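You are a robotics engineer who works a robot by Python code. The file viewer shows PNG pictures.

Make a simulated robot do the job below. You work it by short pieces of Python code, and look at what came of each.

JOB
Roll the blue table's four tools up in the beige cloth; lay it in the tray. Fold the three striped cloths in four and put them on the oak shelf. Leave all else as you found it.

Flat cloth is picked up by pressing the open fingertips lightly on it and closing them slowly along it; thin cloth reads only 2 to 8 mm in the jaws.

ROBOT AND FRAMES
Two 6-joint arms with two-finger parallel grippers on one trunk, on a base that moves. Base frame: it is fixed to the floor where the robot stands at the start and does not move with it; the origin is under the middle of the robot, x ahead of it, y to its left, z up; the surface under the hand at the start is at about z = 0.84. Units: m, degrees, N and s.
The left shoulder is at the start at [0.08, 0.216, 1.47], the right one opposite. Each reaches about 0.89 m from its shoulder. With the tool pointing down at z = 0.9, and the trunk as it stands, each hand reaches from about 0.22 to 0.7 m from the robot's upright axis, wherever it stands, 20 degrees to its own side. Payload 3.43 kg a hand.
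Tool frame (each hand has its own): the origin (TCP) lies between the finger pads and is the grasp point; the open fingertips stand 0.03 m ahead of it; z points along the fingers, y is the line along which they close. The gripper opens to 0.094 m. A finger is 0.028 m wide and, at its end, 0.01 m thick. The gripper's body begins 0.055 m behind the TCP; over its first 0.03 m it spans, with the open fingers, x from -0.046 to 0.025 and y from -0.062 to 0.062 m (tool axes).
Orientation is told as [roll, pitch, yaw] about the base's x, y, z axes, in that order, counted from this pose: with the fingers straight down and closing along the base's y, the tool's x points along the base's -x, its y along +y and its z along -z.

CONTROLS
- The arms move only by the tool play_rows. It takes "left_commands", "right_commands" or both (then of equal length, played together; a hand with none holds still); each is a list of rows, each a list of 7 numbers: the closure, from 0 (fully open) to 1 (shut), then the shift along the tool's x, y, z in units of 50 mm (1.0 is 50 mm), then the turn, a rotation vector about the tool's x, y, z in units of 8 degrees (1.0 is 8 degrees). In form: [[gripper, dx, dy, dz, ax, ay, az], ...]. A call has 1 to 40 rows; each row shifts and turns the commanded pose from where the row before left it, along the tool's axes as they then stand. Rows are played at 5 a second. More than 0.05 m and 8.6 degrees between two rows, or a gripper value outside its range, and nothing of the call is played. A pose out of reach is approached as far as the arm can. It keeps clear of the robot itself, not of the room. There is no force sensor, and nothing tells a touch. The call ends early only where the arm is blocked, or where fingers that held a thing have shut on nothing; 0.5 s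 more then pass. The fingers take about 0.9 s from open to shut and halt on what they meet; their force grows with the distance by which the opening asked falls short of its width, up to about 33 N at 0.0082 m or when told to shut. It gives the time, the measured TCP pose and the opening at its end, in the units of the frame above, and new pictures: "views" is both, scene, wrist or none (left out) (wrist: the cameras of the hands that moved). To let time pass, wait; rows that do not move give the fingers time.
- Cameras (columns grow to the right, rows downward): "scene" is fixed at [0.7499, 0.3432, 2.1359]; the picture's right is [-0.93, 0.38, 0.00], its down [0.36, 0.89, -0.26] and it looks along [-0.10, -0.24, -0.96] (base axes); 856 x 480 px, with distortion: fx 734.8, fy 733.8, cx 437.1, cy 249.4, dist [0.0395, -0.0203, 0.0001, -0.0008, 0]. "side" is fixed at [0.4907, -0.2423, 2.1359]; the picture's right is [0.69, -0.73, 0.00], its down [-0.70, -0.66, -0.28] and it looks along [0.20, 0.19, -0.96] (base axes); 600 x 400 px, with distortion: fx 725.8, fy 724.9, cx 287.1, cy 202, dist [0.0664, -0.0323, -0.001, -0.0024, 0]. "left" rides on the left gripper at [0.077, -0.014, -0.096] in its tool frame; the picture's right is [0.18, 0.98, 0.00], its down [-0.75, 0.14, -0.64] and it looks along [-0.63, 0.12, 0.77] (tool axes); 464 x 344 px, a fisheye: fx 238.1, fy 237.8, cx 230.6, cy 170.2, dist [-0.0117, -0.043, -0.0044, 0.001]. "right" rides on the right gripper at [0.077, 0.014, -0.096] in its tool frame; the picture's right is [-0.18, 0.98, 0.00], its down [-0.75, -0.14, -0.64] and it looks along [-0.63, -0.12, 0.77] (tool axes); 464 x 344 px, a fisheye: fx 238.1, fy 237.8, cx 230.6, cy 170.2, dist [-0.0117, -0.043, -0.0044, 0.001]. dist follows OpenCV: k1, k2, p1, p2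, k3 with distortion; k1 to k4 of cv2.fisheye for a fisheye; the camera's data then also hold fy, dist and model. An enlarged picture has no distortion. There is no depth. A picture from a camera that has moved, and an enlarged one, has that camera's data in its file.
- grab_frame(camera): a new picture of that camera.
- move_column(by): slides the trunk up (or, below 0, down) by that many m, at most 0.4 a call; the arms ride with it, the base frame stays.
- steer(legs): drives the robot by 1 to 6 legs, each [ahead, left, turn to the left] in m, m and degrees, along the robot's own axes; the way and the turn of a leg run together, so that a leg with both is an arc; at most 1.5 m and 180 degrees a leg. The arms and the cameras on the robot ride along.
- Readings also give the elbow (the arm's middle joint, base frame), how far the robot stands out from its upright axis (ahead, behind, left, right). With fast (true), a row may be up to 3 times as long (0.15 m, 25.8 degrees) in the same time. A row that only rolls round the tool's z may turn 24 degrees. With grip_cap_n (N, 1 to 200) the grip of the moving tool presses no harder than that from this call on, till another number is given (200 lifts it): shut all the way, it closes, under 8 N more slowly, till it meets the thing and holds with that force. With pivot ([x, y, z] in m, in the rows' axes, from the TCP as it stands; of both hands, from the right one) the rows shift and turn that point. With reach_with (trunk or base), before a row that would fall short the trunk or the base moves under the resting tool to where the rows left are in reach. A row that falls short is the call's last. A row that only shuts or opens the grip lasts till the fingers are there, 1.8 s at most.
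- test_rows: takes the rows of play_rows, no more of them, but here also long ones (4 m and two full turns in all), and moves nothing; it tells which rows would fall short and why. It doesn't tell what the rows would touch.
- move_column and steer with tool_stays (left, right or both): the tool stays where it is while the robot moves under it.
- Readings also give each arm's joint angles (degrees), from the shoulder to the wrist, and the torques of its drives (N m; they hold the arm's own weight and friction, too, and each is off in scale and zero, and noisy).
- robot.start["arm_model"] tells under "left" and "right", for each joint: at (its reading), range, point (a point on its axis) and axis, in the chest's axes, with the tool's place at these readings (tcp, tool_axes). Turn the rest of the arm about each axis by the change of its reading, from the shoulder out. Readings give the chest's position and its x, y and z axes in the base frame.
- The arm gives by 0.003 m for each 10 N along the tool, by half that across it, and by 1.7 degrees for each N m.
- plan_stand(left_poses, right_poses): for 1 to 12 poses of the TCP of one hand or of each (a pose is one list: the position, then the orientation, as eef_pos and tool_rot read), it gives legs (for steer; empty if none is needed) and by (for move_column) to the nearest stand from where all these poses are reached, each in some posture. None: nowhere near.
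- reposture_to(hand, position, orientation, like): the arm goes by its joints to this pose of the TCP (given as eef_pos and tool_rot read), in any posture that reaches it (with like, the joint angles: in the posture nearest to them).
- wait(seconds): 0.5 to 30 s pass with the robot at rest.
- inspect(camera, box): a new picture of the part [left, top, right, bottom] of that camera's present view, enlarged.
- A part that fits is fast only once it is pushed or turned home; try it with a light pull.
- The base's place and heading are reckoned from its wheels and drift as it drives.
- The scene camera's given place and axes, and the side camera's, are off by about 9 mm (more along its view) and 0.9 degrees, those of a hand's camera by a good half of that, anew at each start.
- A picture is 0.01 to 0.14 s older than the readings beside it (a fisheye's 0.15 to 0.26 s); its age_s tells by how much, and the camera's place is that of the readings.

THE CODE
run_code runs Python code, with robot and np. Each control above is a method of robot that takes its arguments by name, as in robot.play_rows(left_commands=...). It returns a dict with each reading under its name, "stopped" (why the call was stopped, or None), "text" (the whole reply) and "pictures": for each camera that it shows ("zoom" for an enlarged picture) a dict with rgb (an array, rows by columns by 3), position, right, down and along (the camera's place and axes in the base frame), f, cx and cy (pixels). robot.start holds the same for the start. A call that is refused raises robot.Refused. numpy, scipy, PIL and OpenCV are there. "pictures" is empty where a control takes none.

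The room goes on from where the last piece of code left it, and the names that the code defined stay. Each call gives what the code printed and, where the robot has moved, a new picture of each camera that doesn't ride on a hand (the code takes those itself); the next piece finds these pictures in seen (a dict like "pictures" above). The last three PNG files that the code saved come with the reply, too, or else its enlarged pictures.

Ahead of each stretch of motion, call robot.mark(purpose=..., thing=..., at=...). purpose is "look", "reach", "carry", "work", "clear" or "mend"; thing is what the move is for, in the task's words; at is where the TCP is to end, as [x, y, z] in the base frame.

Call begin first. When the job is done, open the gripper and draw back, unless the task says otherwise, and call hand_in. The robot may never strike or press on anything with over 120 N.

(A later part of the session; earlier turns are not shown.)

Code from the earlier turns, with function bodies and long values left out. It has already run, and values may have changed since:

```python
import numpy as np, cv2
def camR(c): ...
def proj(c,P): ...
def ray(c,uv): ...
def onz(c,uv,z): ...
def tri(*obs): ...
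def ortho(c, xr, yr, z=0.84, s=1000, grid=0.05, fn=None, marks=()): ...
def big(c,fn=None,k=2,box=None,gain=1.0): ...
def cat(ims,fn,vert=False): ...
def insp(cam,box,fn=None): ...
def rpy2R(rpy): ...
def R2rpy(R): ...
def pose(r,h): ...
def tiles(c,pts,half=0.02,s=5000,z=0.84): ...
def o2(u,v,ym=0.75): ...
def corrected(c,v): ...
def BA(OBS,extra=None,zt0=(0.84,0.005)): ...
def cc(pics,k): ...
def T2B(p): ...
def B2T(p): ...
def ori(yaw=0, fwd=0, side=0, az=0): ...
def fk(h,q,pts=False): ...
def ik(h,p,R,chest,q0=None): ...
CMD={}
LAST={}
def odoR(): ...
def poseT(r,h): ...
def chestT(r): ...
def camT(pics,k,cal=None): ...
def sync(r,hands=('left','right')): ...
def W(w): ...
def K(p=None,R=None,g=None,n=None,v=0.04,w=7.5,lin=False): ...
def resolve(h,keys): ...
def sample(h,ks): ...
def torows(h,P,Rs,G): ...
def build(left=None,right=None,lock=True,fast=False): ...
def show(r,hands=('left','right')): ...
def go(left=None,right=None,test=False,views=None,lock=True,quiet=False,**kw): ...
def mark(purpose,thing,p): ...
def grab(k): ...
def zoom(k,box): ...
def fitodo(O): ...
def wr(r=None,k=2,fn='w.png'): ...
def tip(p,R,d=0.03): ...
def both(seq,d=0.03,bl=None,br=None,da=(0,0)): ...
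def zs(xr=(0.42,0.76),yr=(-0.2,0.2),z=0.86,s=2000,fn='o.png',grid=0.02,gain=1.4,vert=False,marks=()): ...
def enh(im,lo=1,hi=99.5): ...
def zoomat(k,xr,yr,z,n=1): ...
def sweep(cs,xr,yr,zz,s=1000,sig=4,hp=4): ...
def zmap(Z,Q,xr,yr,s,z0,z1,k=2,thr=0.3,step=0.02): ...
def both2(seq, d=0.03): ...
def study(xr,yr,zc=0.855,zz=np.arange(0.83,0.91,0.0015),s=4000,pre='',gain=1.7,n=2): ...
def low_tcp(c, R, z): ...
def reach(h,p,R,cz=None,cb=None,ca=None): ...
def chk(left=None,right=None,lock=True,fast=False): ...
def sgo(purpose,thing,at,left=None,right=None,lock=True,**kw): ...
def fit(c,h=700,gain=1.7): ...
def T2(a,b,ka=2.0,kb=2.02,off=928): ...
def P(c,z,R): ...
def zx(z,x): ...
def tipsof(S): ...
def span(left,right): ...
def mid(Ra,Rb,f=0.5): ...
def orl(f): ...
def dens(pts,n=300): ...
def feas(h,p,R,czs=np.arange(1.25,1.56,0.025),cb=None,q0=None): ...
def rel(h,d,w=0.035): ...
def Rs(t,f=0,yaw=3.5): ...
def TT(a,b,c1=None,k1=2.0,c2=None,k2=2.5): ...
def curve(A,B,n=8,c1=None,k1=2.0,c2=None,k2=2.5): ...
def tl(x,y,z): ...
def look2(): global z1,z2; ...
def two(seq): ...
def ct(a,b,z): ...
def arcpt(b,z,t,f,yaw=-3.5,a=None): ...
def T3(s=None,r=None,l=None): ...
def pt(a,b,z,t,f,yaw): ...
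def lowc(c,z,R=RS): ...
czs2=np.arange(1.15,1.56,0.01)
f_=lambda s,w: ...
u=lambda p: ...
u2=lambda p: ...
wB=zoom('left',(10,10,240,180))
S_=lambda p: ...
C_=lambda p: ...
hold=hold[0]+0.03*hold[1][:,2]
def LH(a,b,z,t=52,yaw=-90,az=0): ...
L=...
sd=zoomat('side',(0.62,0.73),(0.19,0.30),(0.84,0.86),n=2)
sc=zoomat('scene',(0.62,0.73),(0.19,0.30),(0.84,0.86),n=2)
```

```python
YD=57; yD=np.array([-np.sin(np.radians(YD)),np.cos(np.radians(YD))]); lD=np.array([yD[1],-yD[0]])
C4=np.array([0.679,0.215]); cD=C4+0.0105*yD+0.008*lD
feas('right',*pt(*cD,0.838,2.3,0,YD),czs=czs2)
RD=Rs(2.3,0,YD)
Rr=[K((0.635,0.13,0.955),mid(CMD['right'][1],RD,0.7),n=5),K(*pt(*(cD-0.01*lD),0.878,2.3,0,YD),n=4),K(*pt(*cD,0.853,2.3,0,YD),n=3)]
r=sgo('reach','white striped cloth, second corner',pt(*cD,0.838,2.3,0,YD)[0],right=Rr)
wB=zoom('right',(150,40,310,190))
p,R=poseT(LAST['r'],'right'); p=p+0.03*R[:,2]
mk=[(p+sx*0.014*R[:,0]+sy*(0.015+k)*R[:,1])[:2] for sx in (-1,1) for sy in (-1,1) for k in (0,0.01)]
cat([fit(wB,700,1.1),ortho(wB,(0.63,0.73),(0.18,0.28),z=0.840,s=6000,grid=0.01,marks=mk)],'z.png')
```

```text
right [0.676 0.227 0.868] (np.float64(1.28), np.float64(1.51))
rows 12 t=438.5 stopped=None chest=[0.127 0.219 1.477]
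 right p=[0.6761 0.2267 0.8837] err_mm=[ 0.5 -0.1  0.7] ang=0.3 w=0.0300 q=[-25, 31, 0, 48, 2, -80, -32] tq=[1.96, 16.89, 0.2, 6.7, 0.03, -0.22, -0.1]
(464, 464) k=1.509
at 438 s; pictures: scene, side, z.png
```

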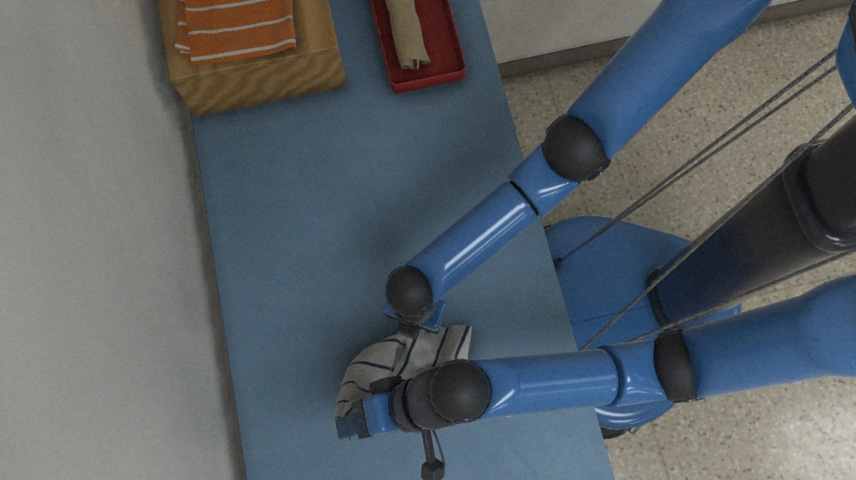

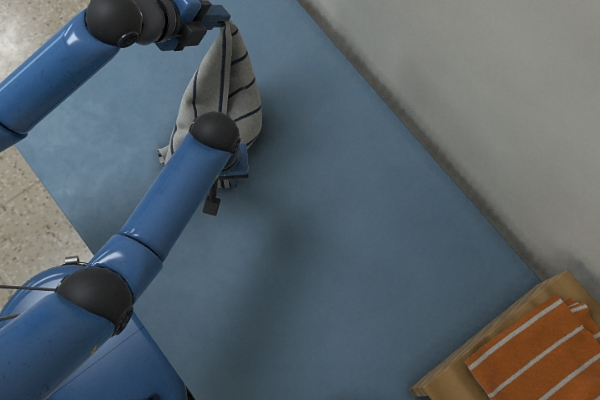

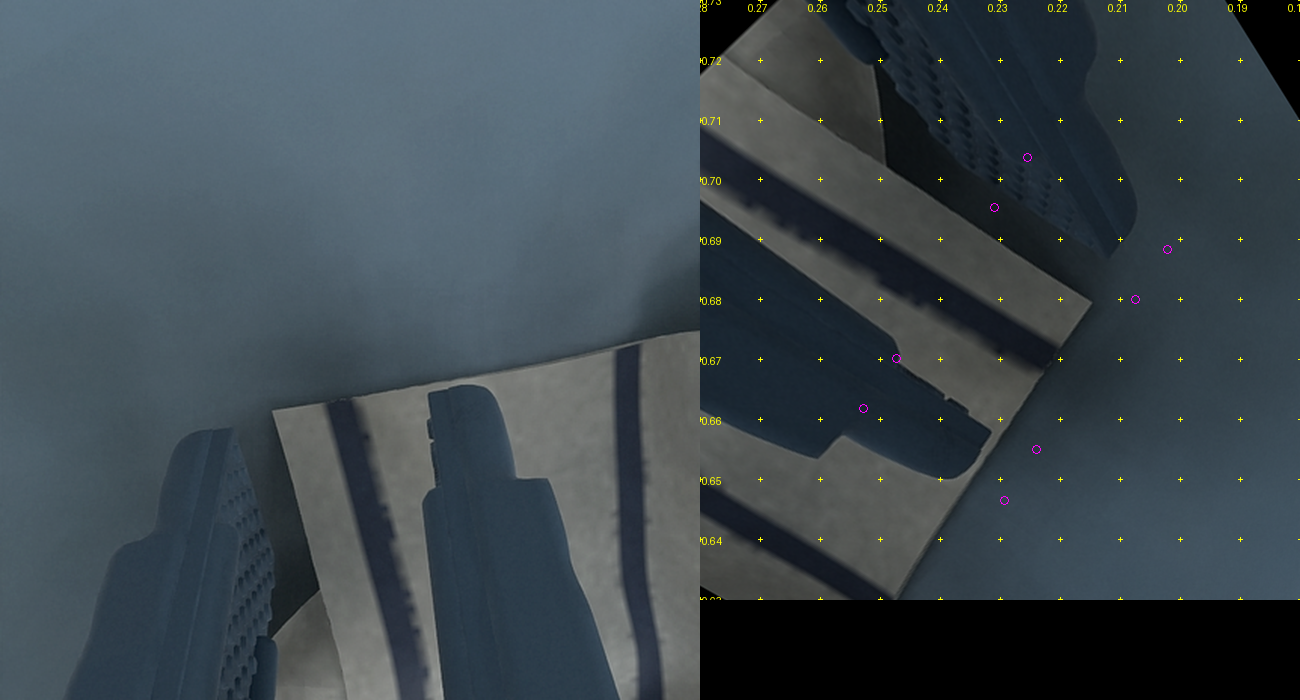

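```python
cD2=cD+0.0012*yD+0.001*lD
r=go(right=[K(*pt(*cD2,0.838,2.3,0,YD),n=3,lin=True),K(n=1)])
dz=poseT(r,'right')[0][2]-CMD['right'][0][2]
wA=zoom('right',(150,40,310,190))
if 0.001<dz<0.0055:
    r=go(right=[K(*pt(*(cD2+0.0128*yD),0.8383,5.5,0,YD),g=1,n=8,lin=True),K(n=2)])
wB=zoom('right',(150,40,310,190))
cat([fit(wA,700,1.7),fit(wB,700,1.7)],'z.png')
```

```text
rows 4 t=439.4 stopped=None chest=[0.126 0.218 1.478]
 right p=[0.6757 0.2281 0.8709] err_mm=[ 0.7 -0.2  2.9] ang=0.4 w=0.0300 q=[-25, 32, 0, 43, 2, -76, -32] tq=[1.09, 15.26, 0.31, 5.13, 0.22, -0.21, -0.06]
rows 10 t=441.5 stopped=None chest=[0.127 0.219 1.477]
 right p=[0.6672 0.2344 0.8712] err_mm=[1.5 0.1 3. ] ang=0.4 w=0.0024 q=[-25, 33, 0, 42, 4, -78, -33] tq=[0.92, 14.41, 0.25, 5.15, 0.16, -0.41, 0.0]
(464, 464) k=1.509
(464, 464) k=1.509
at 442 s; pictures: scene, side, z.png
```

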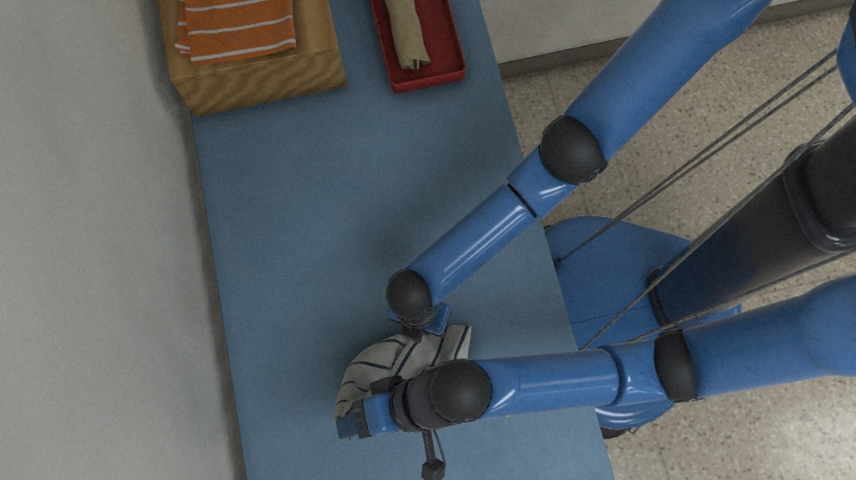

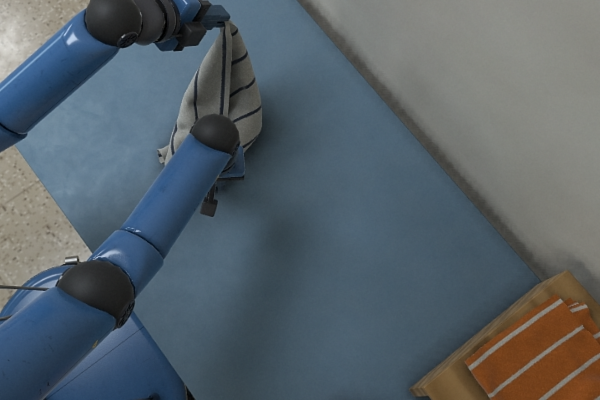

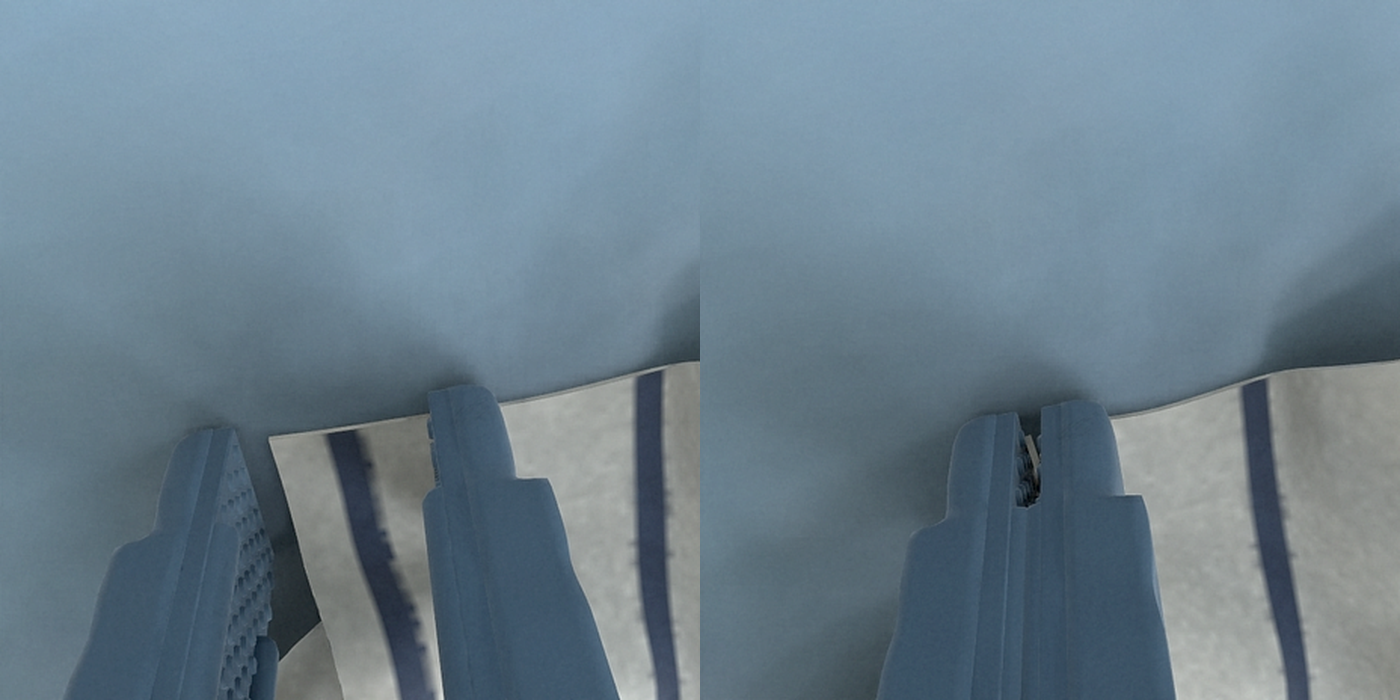

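```python
def RHd(a,b,z,t,yaw=90,az=0):
    R=ori(yaw,t,az=az); return P((a,b),z,R),R
L=[K(*LH(0.815,0.394,1.07,45),n=2),K(*LH(0.795,0.405,1.10,45),n=3),K(*LH(0.745,0.425,1.15,46),n=4),K(*LH(0.675,0.45,1.19,47),n=4),K(*LH(0.635,0.463,1.20,46),n=4)]
Rr=[K(*pt(0.662,0.232,0.868,3,2,60),n=2),K(*RHd(0.658,0.213,0.945,12,70),n=3),K(*RHd(0.648,0.17,1.06,27,82),n=4),K(*RHd(0.638,0.135,1.16,41,90),n=4),K(*RHd(0.635,0.118,1.20,46,90),n=4)]
span(L,Rr)
r=sgo('work','white striped cloth, spread',LH(0.635,0.463,1.20,46)[0],left=L,right=Rr)
z1=zoomat('scene',(0.55,0.72),(0.09,0.49),(0.87,1.2)); z2=zoomat('side',(0.55,0.72),(0.09,0.49),(0.87,1.2))
cat([fit(z1,800,1.2).crop((350,0,1100,800)),fit(z2,792,1.2)],'z.png'); wr()
```

```text
span [0.309 0.301 0.293 0.287 0.282 0.28  0.28  0.283 0.287 0.293 0.301 0.31  0.319 0.326 0.334 0.34  0.345]
rows 17 t=445.4 stopped=None chest=[0.127 0.218 1.477]
 left p=[0.6119 0.4621 1.2216] err_mm=[-1.5 -0.9  0.8] ang=0.2 w=0.0024 q=[6, 3, 0, 144, 4, -101, -93] tq=[-0.91, 10.12, 0.14, 5.02, -0.01, 0.58, 0.0]
 right p=[0.6121 0.1173 1.222 ] err_mm=[-1.4 -0.7  1.2] ang=0.3 w=0.0024 q=[-24, 6, 0, 140, -18, -102, -77] tq=[1.4, 9.22, 0.33, 5.47, -0.29, 0.76, -0.04]
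(856, 479) k=1.670
(600, 396) k=2.000
at 447 s; pictures: scene, side, z.png, w.png
```

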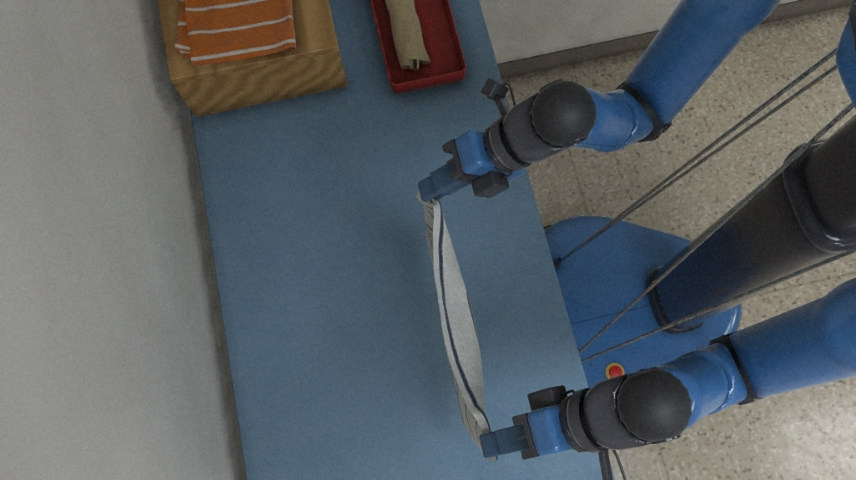

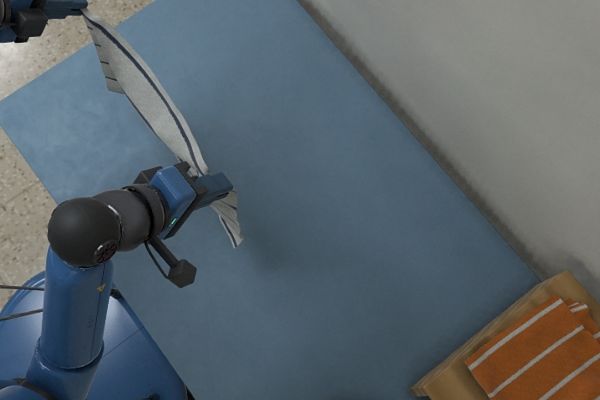

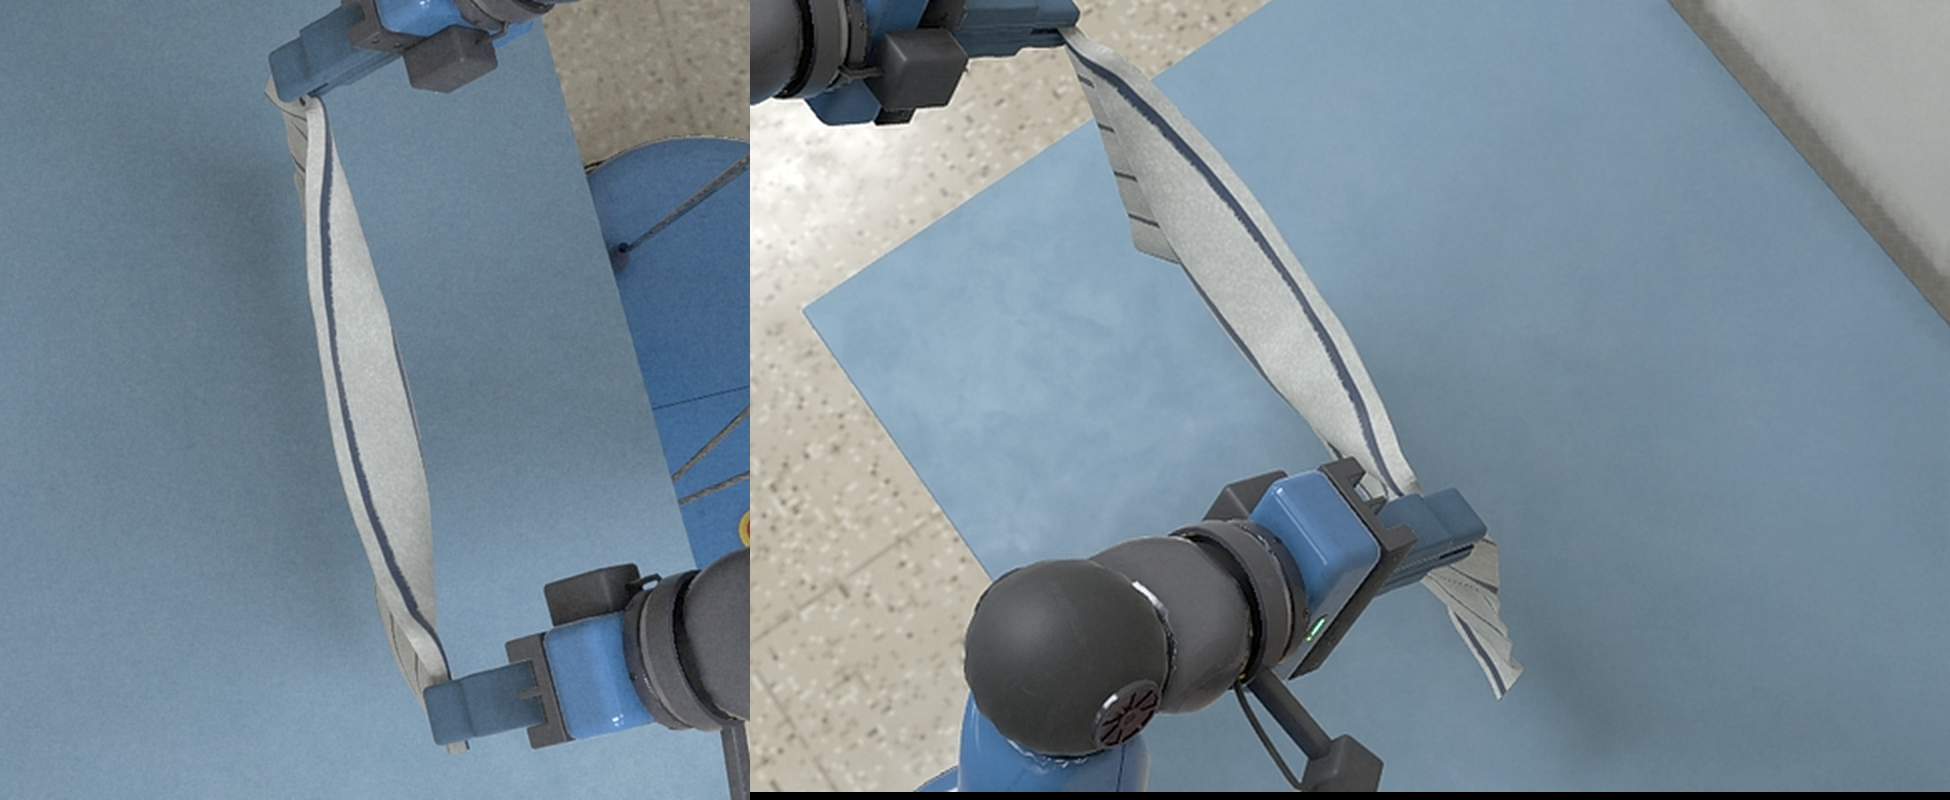

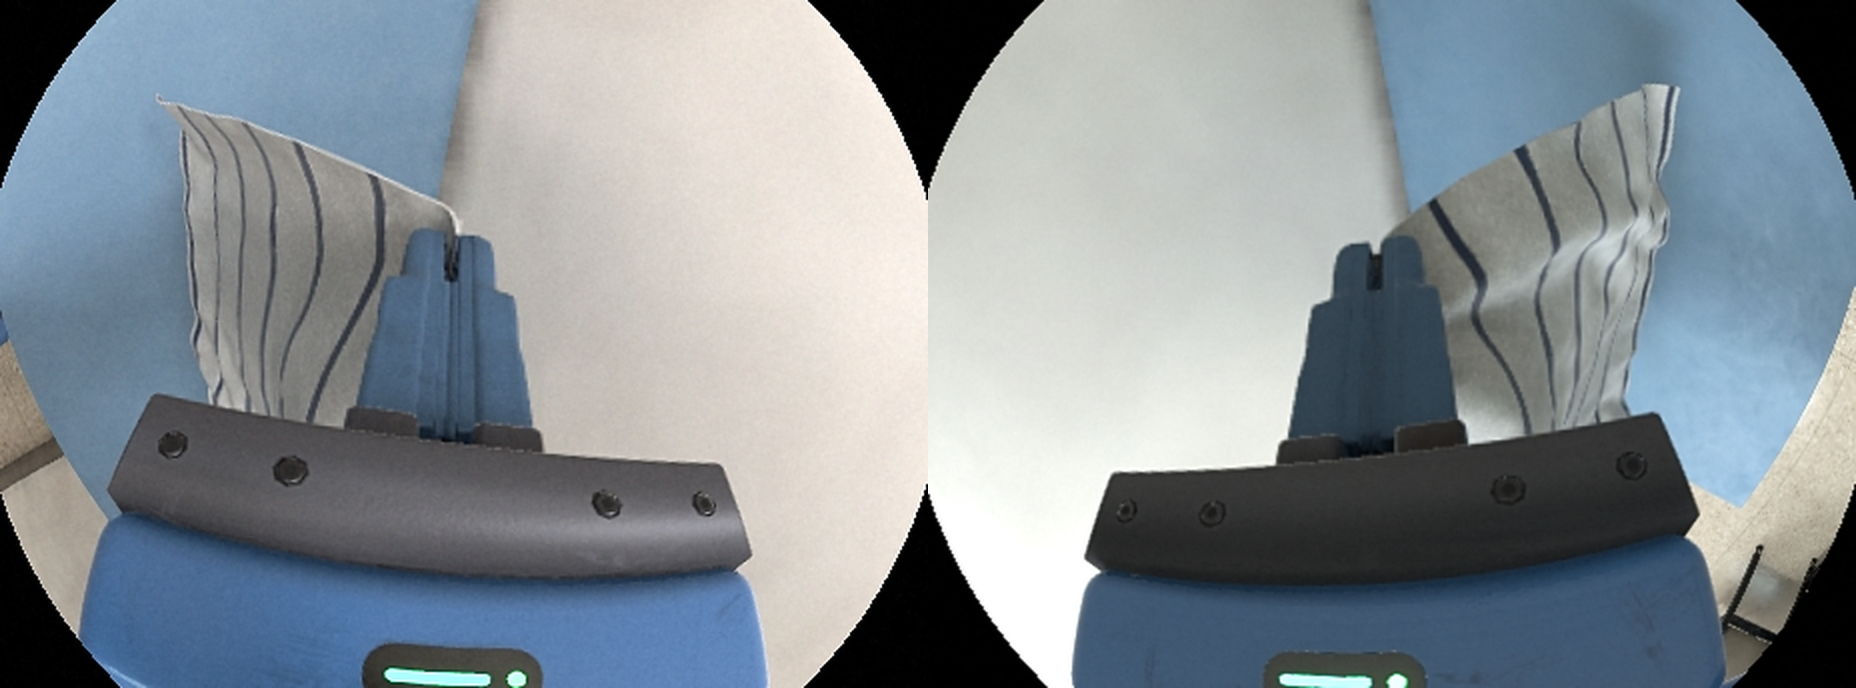

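```python
k1=1.670
A=[(305+350,97),(309+350,180),(306+350,270),(322+350,380),(347+350,480),(385+350,590),(415+350,655),(428+350,683)]   # scene, top edge (far side line)
B=[(1420-750,493),(1395-750,440),(1360-750,360),(1310-750,270),(1250-750,185),(1190-750,118),(1120-750,60),(1068-750,29)]
B_=dens(B,300); pts=[]
for p_ in dens(A,12):
    ts=[TT(p_,q,z1,k1,z2,2.0) for q in B_]; k=int(np.argmin([t[1] for t in ts])); pts.append(ts[k][0]); print(ts[k],k)
pts=np.array(pts); print('len',np.linalg.norm(np.diff(pts,axis=0),axis=1).sum(),'chord',np.linalg.norm(pts[0]-pts[-1]))
cL=grab('left'); cR=grab('right')
print('right low',TT((1501-750,697),(1681-928,88),z2,2,cR,2)); print('left low',TT((1134-750,250),(157,96),z2,2,cL,2))
```

```text
(array([0.6244, 0.1353, 1.2188]), 0.0002) 0
(array([0.6337, 0.1847, 1.2791]), 0.0) 76
(array([0.639 , 0.2058, 1.2555]), 0.0) 88
(array([0.6446, 0.2224, 1.211 ]), 0.0) 86
(array([0.6492, 0.2512, 1.2086]), 0.0) 113
(array([0.6511, 0.2829, 1.2207]), 0.0) 149
(array([0.6519, 0.3116, 1.2221]), 0.0) 177
(array([0.6511, 0.3397, 1.2228]), 0.0) 204
(array([0.649 , 0.3668, 1.2195]), 0.0) 228
(array([0.6458, 0.3935, 1.2138]), 0.0001) 250
(array([0.6404, 0.4199, 1.2096]), 0.0) 273
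(array([0.6345, 0.446 , 1.2005]), 0.0) 293
len 0.38894430079754605 chord 0.3114022960737444
right low (array([0.6222, 0.1051, 0.8839]), 0.0014)
left low (array([0.6091, 0.4762, 0.9222]), 0.0008)
at 447 s; pictures: none, as the robot has not moved
```

```python
def onb(c,uv,b):
    p0_=onz(c,uv,1.0); p1_=onz(c,uv,0.9); t=(b-p0_[1])/(p1_[1]-p0_[1]); return p0_+t*(p1_-p0_)
wL=zoom('left',(60,30,250,170)); wR=zoom('right',(210,30,400,170))
cat([fit(wL,928,1.3),fit(wR,928,1.3)],'z.png')
sd=zoom('side',(80,30,140,110)); sd2=zoom('side',(200,175,260,255))
cat([fit(sd,792,1.3).crop((200,0,1000,792)),fit(sd2,792,1.3).crop((200,0,1000,792))],'z2.png')
```

```text
(464, 464) k=2.000
(464, 464) k=2.000
(600, 396) k=2.000
(600, 396) k=2.000
at 447 s; pictures: z.png, z2.png
```

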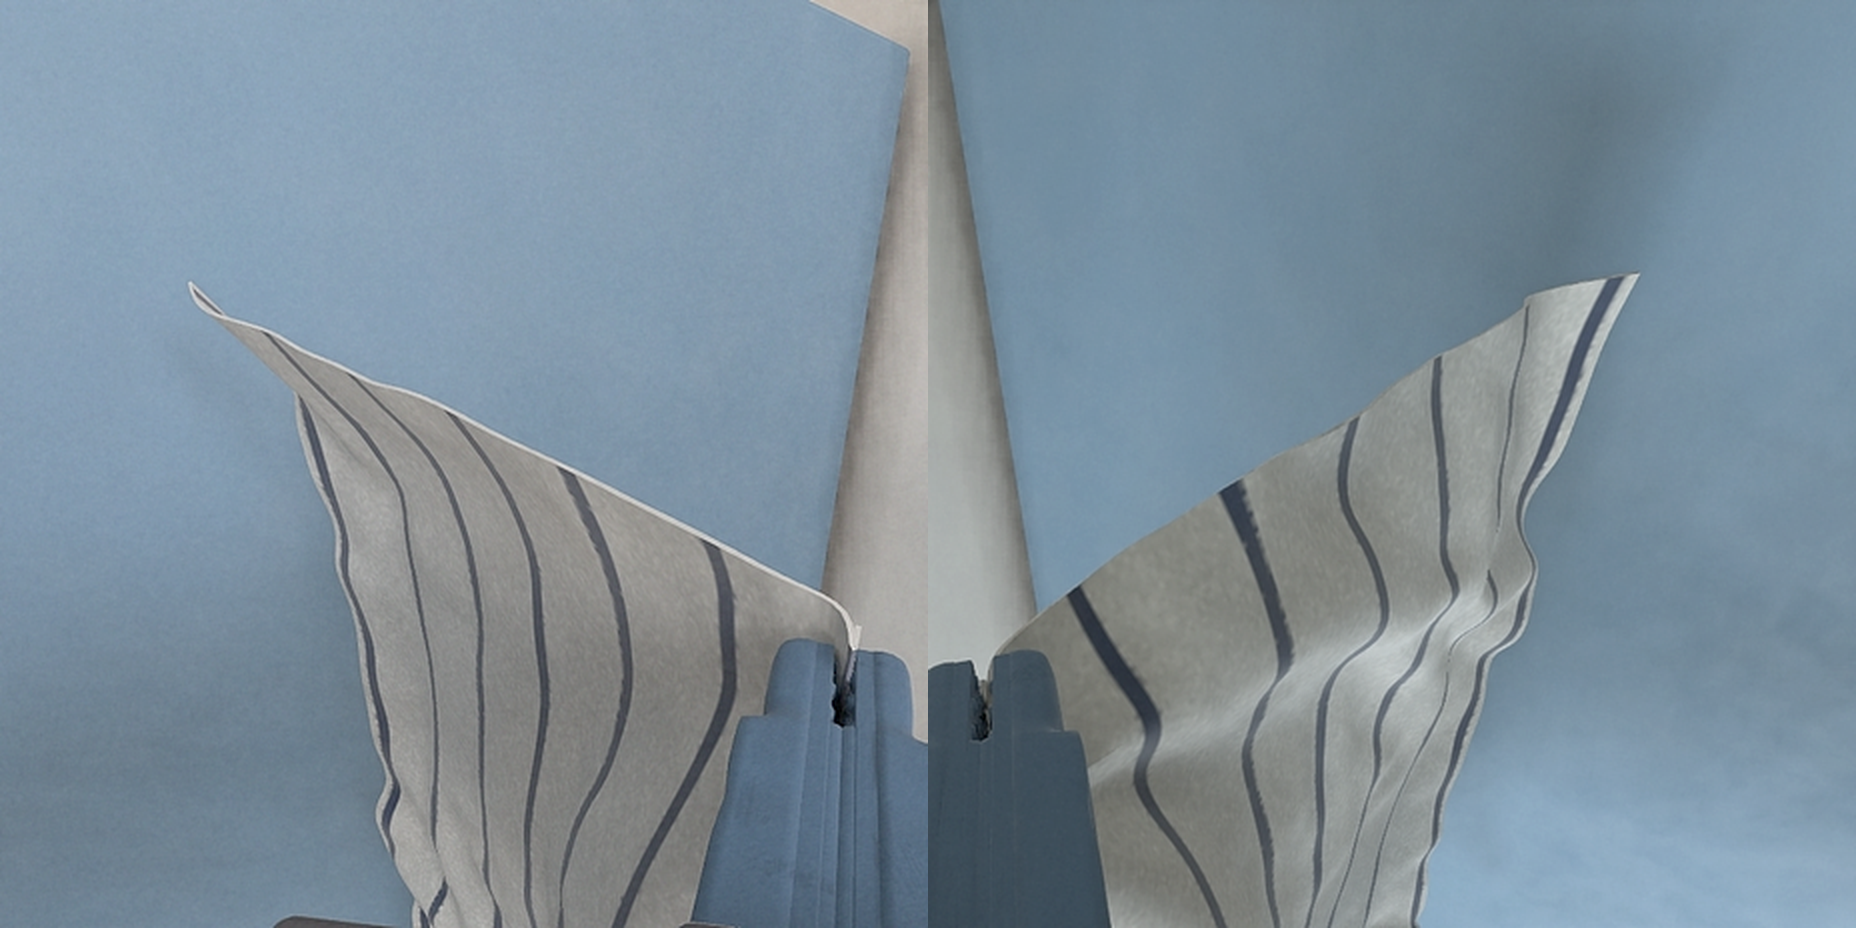

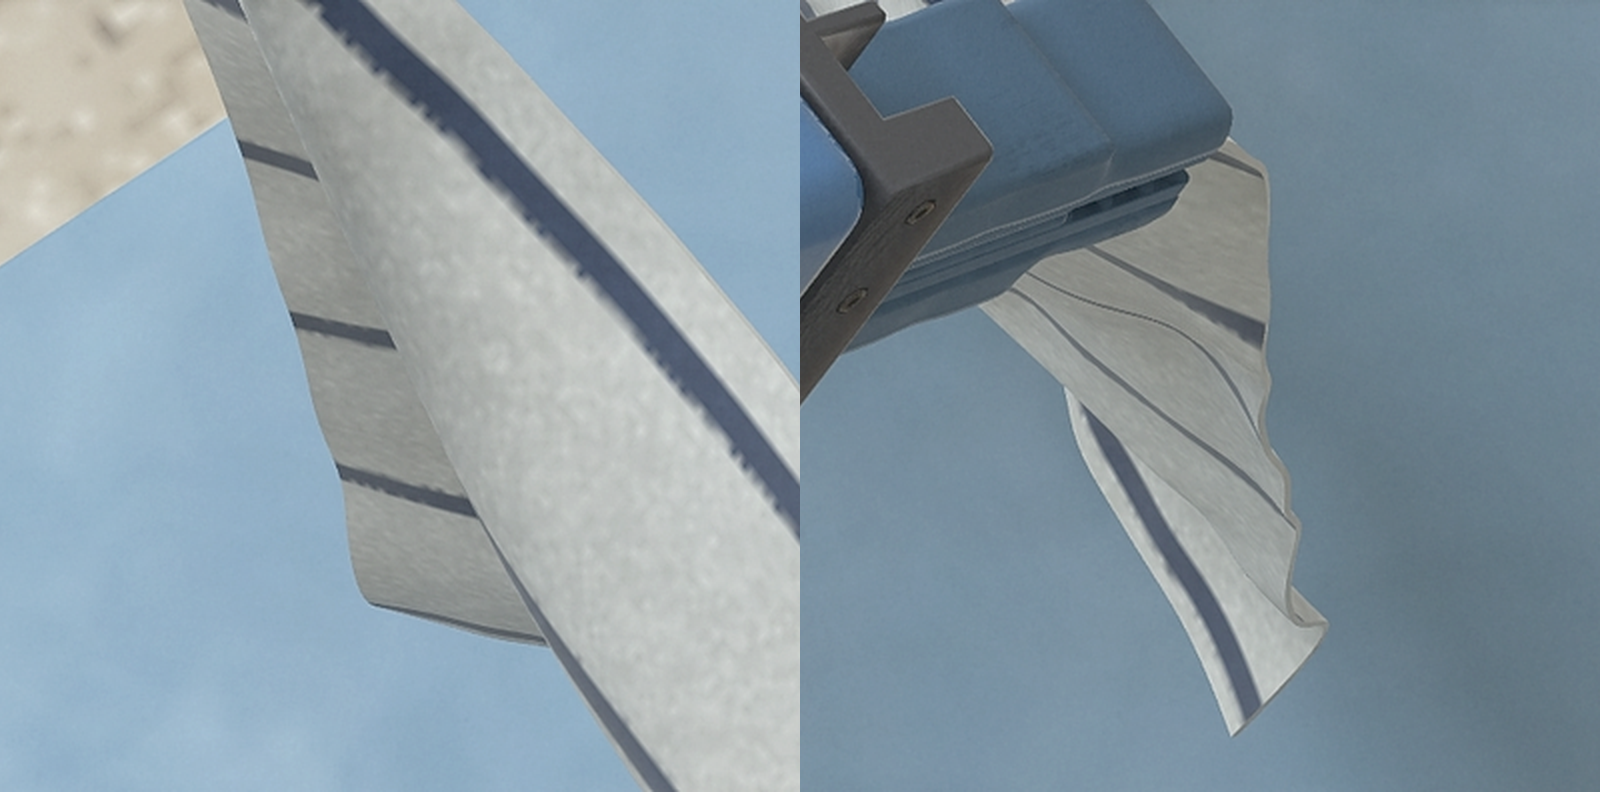

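```python
for nm,s,w in (('s4',(240,150),(450,412)),('s5',(291,320),(350,377)),('s6',(337,472),(263,332)),('s7',(370,603),(191,288))): print('L',nm,TT((s[0]+200,s[1]),w,sd,2,wL,2))
for nm,s,w in (('s2',(1265,335),(1075,592)),('s7',(1250,716),(1614,278)),('c',(1232,737),(1639,274))): print('R',nm,TT((s[0]-800+200,s[1]),(w[0]-928,w[1]),sd2,2,wR,2))
for nm,w in (('s2',(712,543)),('s3',(566,469))): print('L',nm,np.round(onb(wL,u(w),0.482),4))
for nm,w in (('s2',(1075,592)),('s3',(1230,485))): print('R',nm,np.round(onb(wR,u((w[0]-928,w[1])),0.103),4))
for h in ('left','right'):
    p,R=poseT(LAST['r'],h); print(h,np.round(p+0.03*R[:,2],4))
```

```text
L s4 (array([0.6242, 0.4778, 1.0654]), 0.0002)
L s5 (array([0.6175, 0.474 , 1.0181]), 0.0)
L s6 (array([0.6118, 0.4735, 0.967 ]), 0.0001)
L s7 (array([0.6061, 0.475 , 0.9175]), 0.0004)
R s2 (array([0.625 , 0.0897, 1.1864]), 0.0063)
R s7 (array([0.6121, 0.0949, 0.9429]), 0.0)
R c (array([0.6083, 0.0963, 0.9314]), 0.0)
L s2 [0.63   0.482  1.1638]
L s3 [0.6244 0.482  1.1191]
R s2 [0.6347 0.103  1.1724]
R s3 [0.6389 0.103  1.1111]
left [0.6335 0.4621 1.2008]
right [0.6337 0.1173 1.2012]
at 447 s; pictures: none, as the robot has not moved
```

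```python
bl,br=0.465,0.116
seq=[((0.637,bl,1.158),(0.637,br,1.158),42,3),((0.667,bl,1.115),(0.667,br,1.115),38,3),((0.748,bl,1.033),(0.748,br,1.033),35,5),((0.835,bl,0.942),(0.835,br,0.942),32,6)]
D=two(seq); span(**D)
r=sgo('work','white striped cloth, first fold',(0.62,bl,0.88),**D)
zs((0.54,0.88),(0.05,0.53),z=0.84,s=2000,grid=0.02,fn='o.png',gain=1.1); wr()
```

```text
span [0.347 0.348 0.349 0.349 0.349 0.349 0.349 0.349 0.349 0.349 0.349 0.349 0.349 0.349 0.349 0.349 0.349]
rows 17 t=451.4 stopped=None chest=[0.127 0.218 1.477]
 left p=[0.8185 0.4641 0.969 ] err_mm=[-0.6 -0.9  1.6] ang=0.3 w=0.0024 q=[3, 25, 0, 68, 2, -61, -94] tq=[0.28, 20.09, 0.18, 7.3, 0.1, 0.34, -0.14]
 right p=[0.8188 0.1148 0.9689] err_mm=[-0.3 -1.2  1.5] ang=0.4 w=0.0024 q=[-12, 27, 0, 65, -8, -60, -76] tq=[1.37, 16.32, 0.51, 7.88, -0.17, 0.32, -0.09]
at 451 s; pictures: scene, side, o.png, w.png
```

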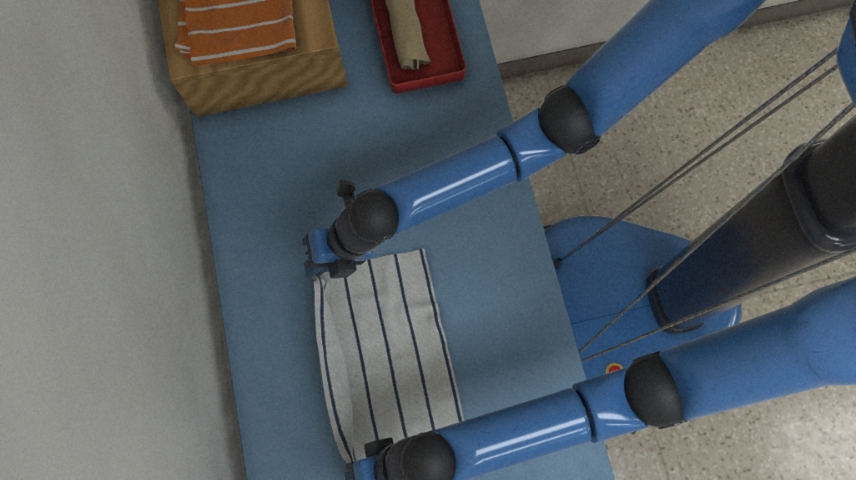

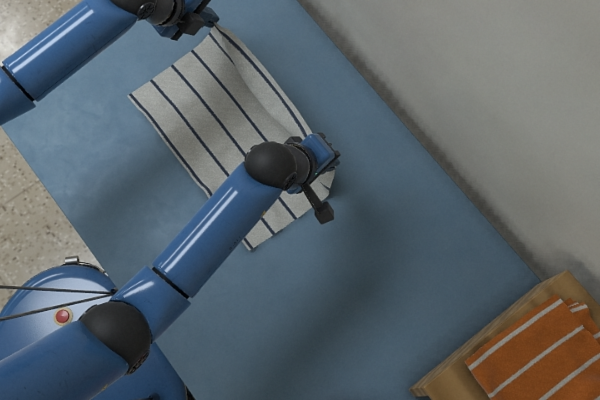

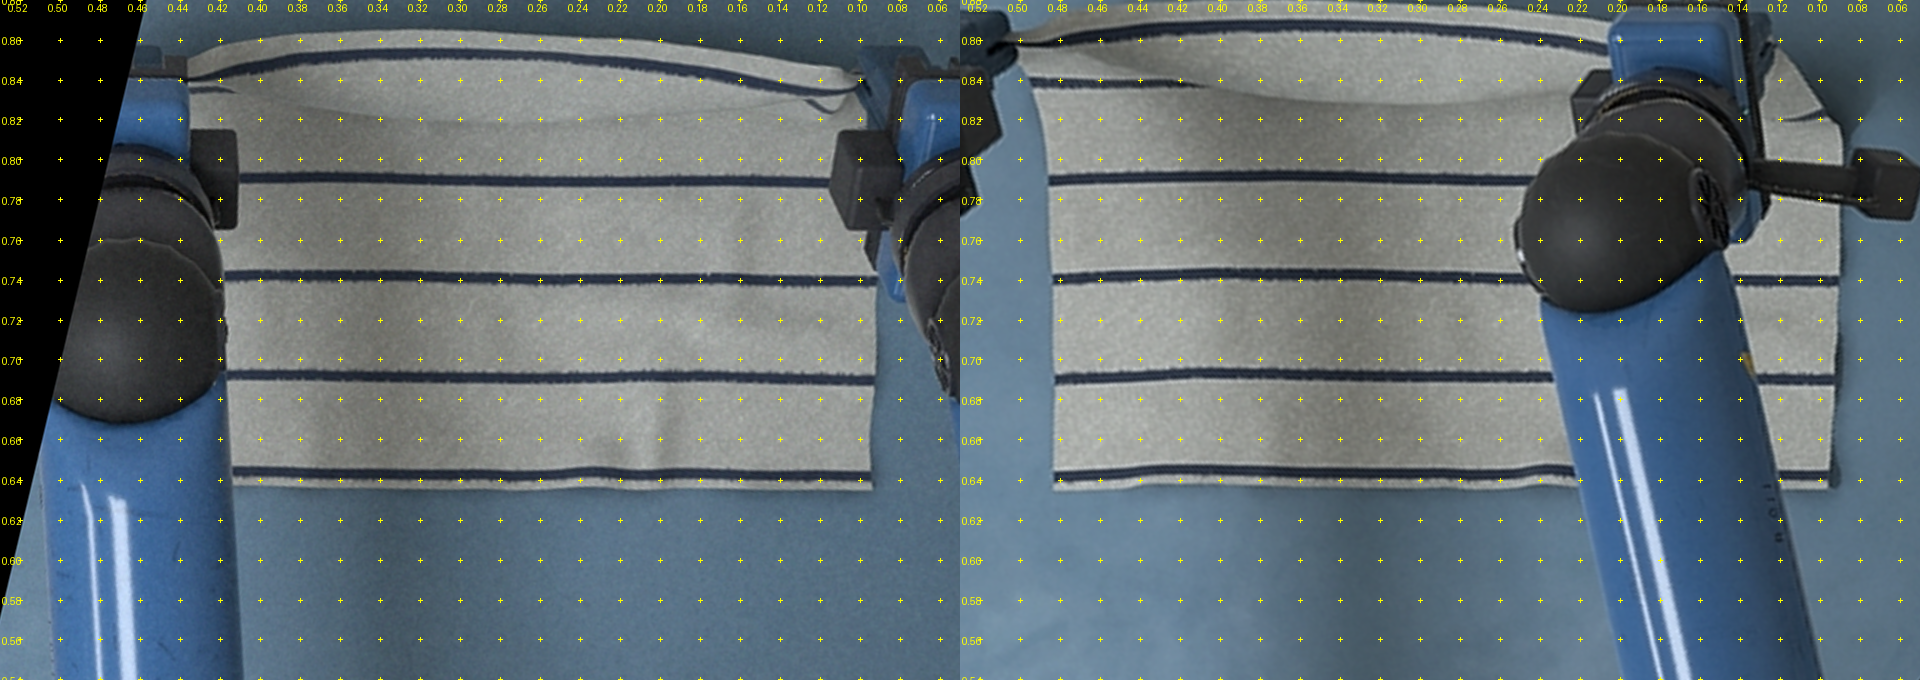

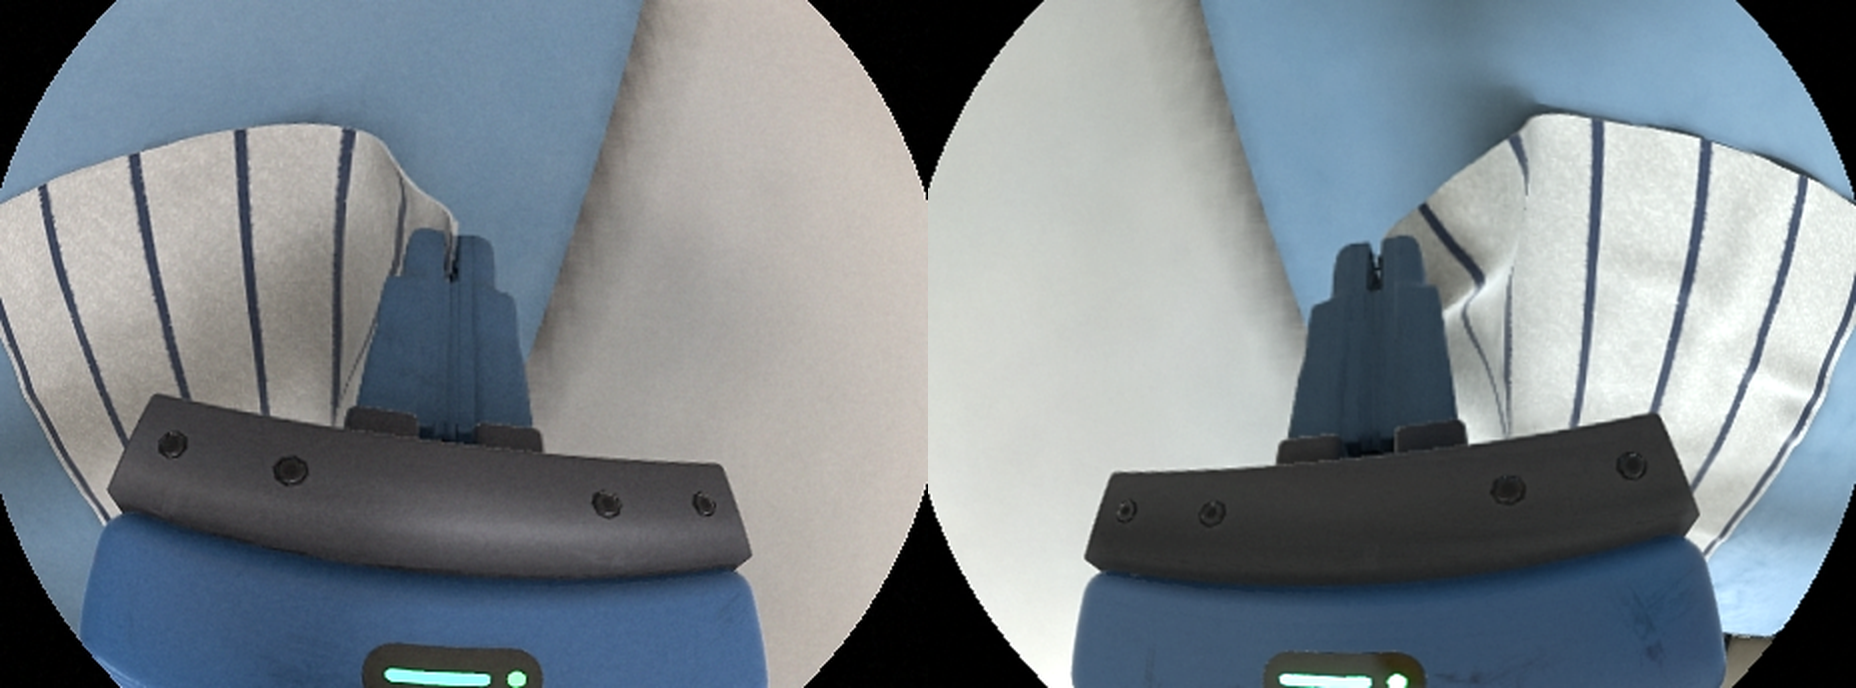

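```python
bl,br=0.464,0.108
seq=[((0.79,bl,0.944),(0.79,0.110,0.944),37,3),((0.725,bl,0.91),(0.725,br,0.91),44,4),((0.678,bl,0.875),(0.678,br,0.875),50,3)]
D=two(seq); span(**D)
r=sgo('work','white striped cloth, first fold',(0.64,bl,0.88),**D)
zs((0.54,0.88),(0.05,0.53),z=0.845,s=2000,grid=0.02,fn='o.png',gain=1.1); wr()
```

```text
span [0.351 0.353 0.354 0.355 0.355 0.356 0.356 0.356 0.356 0.356]
rows 10 t=454.4 stopped=None chest=[0.127 0.218 1.477]
 left p=[0.6548 0.463  0.8953] err_mm=[-0.2 -1.   1. ] ang=0.3 w=0.0024 q=[6, -8, 0, 89, 8, -31, -101] tq=[-0.38, 8.49, 0.0, 7.58, 0.14, 0.59, 0.0]
 right p=[0.6549 0.107  0.8957] err_mm=[-0.1 -1.   1.4] ang=0.1 w=0.0024 q=[-20, -6, 0, 87, -26, -36, -56] tq=[1.82, 7.11, 0.34, 7.89, -0.33, 0.6, -0.06]
at 455 s; pictures: scene, side, o.png, w.png
```

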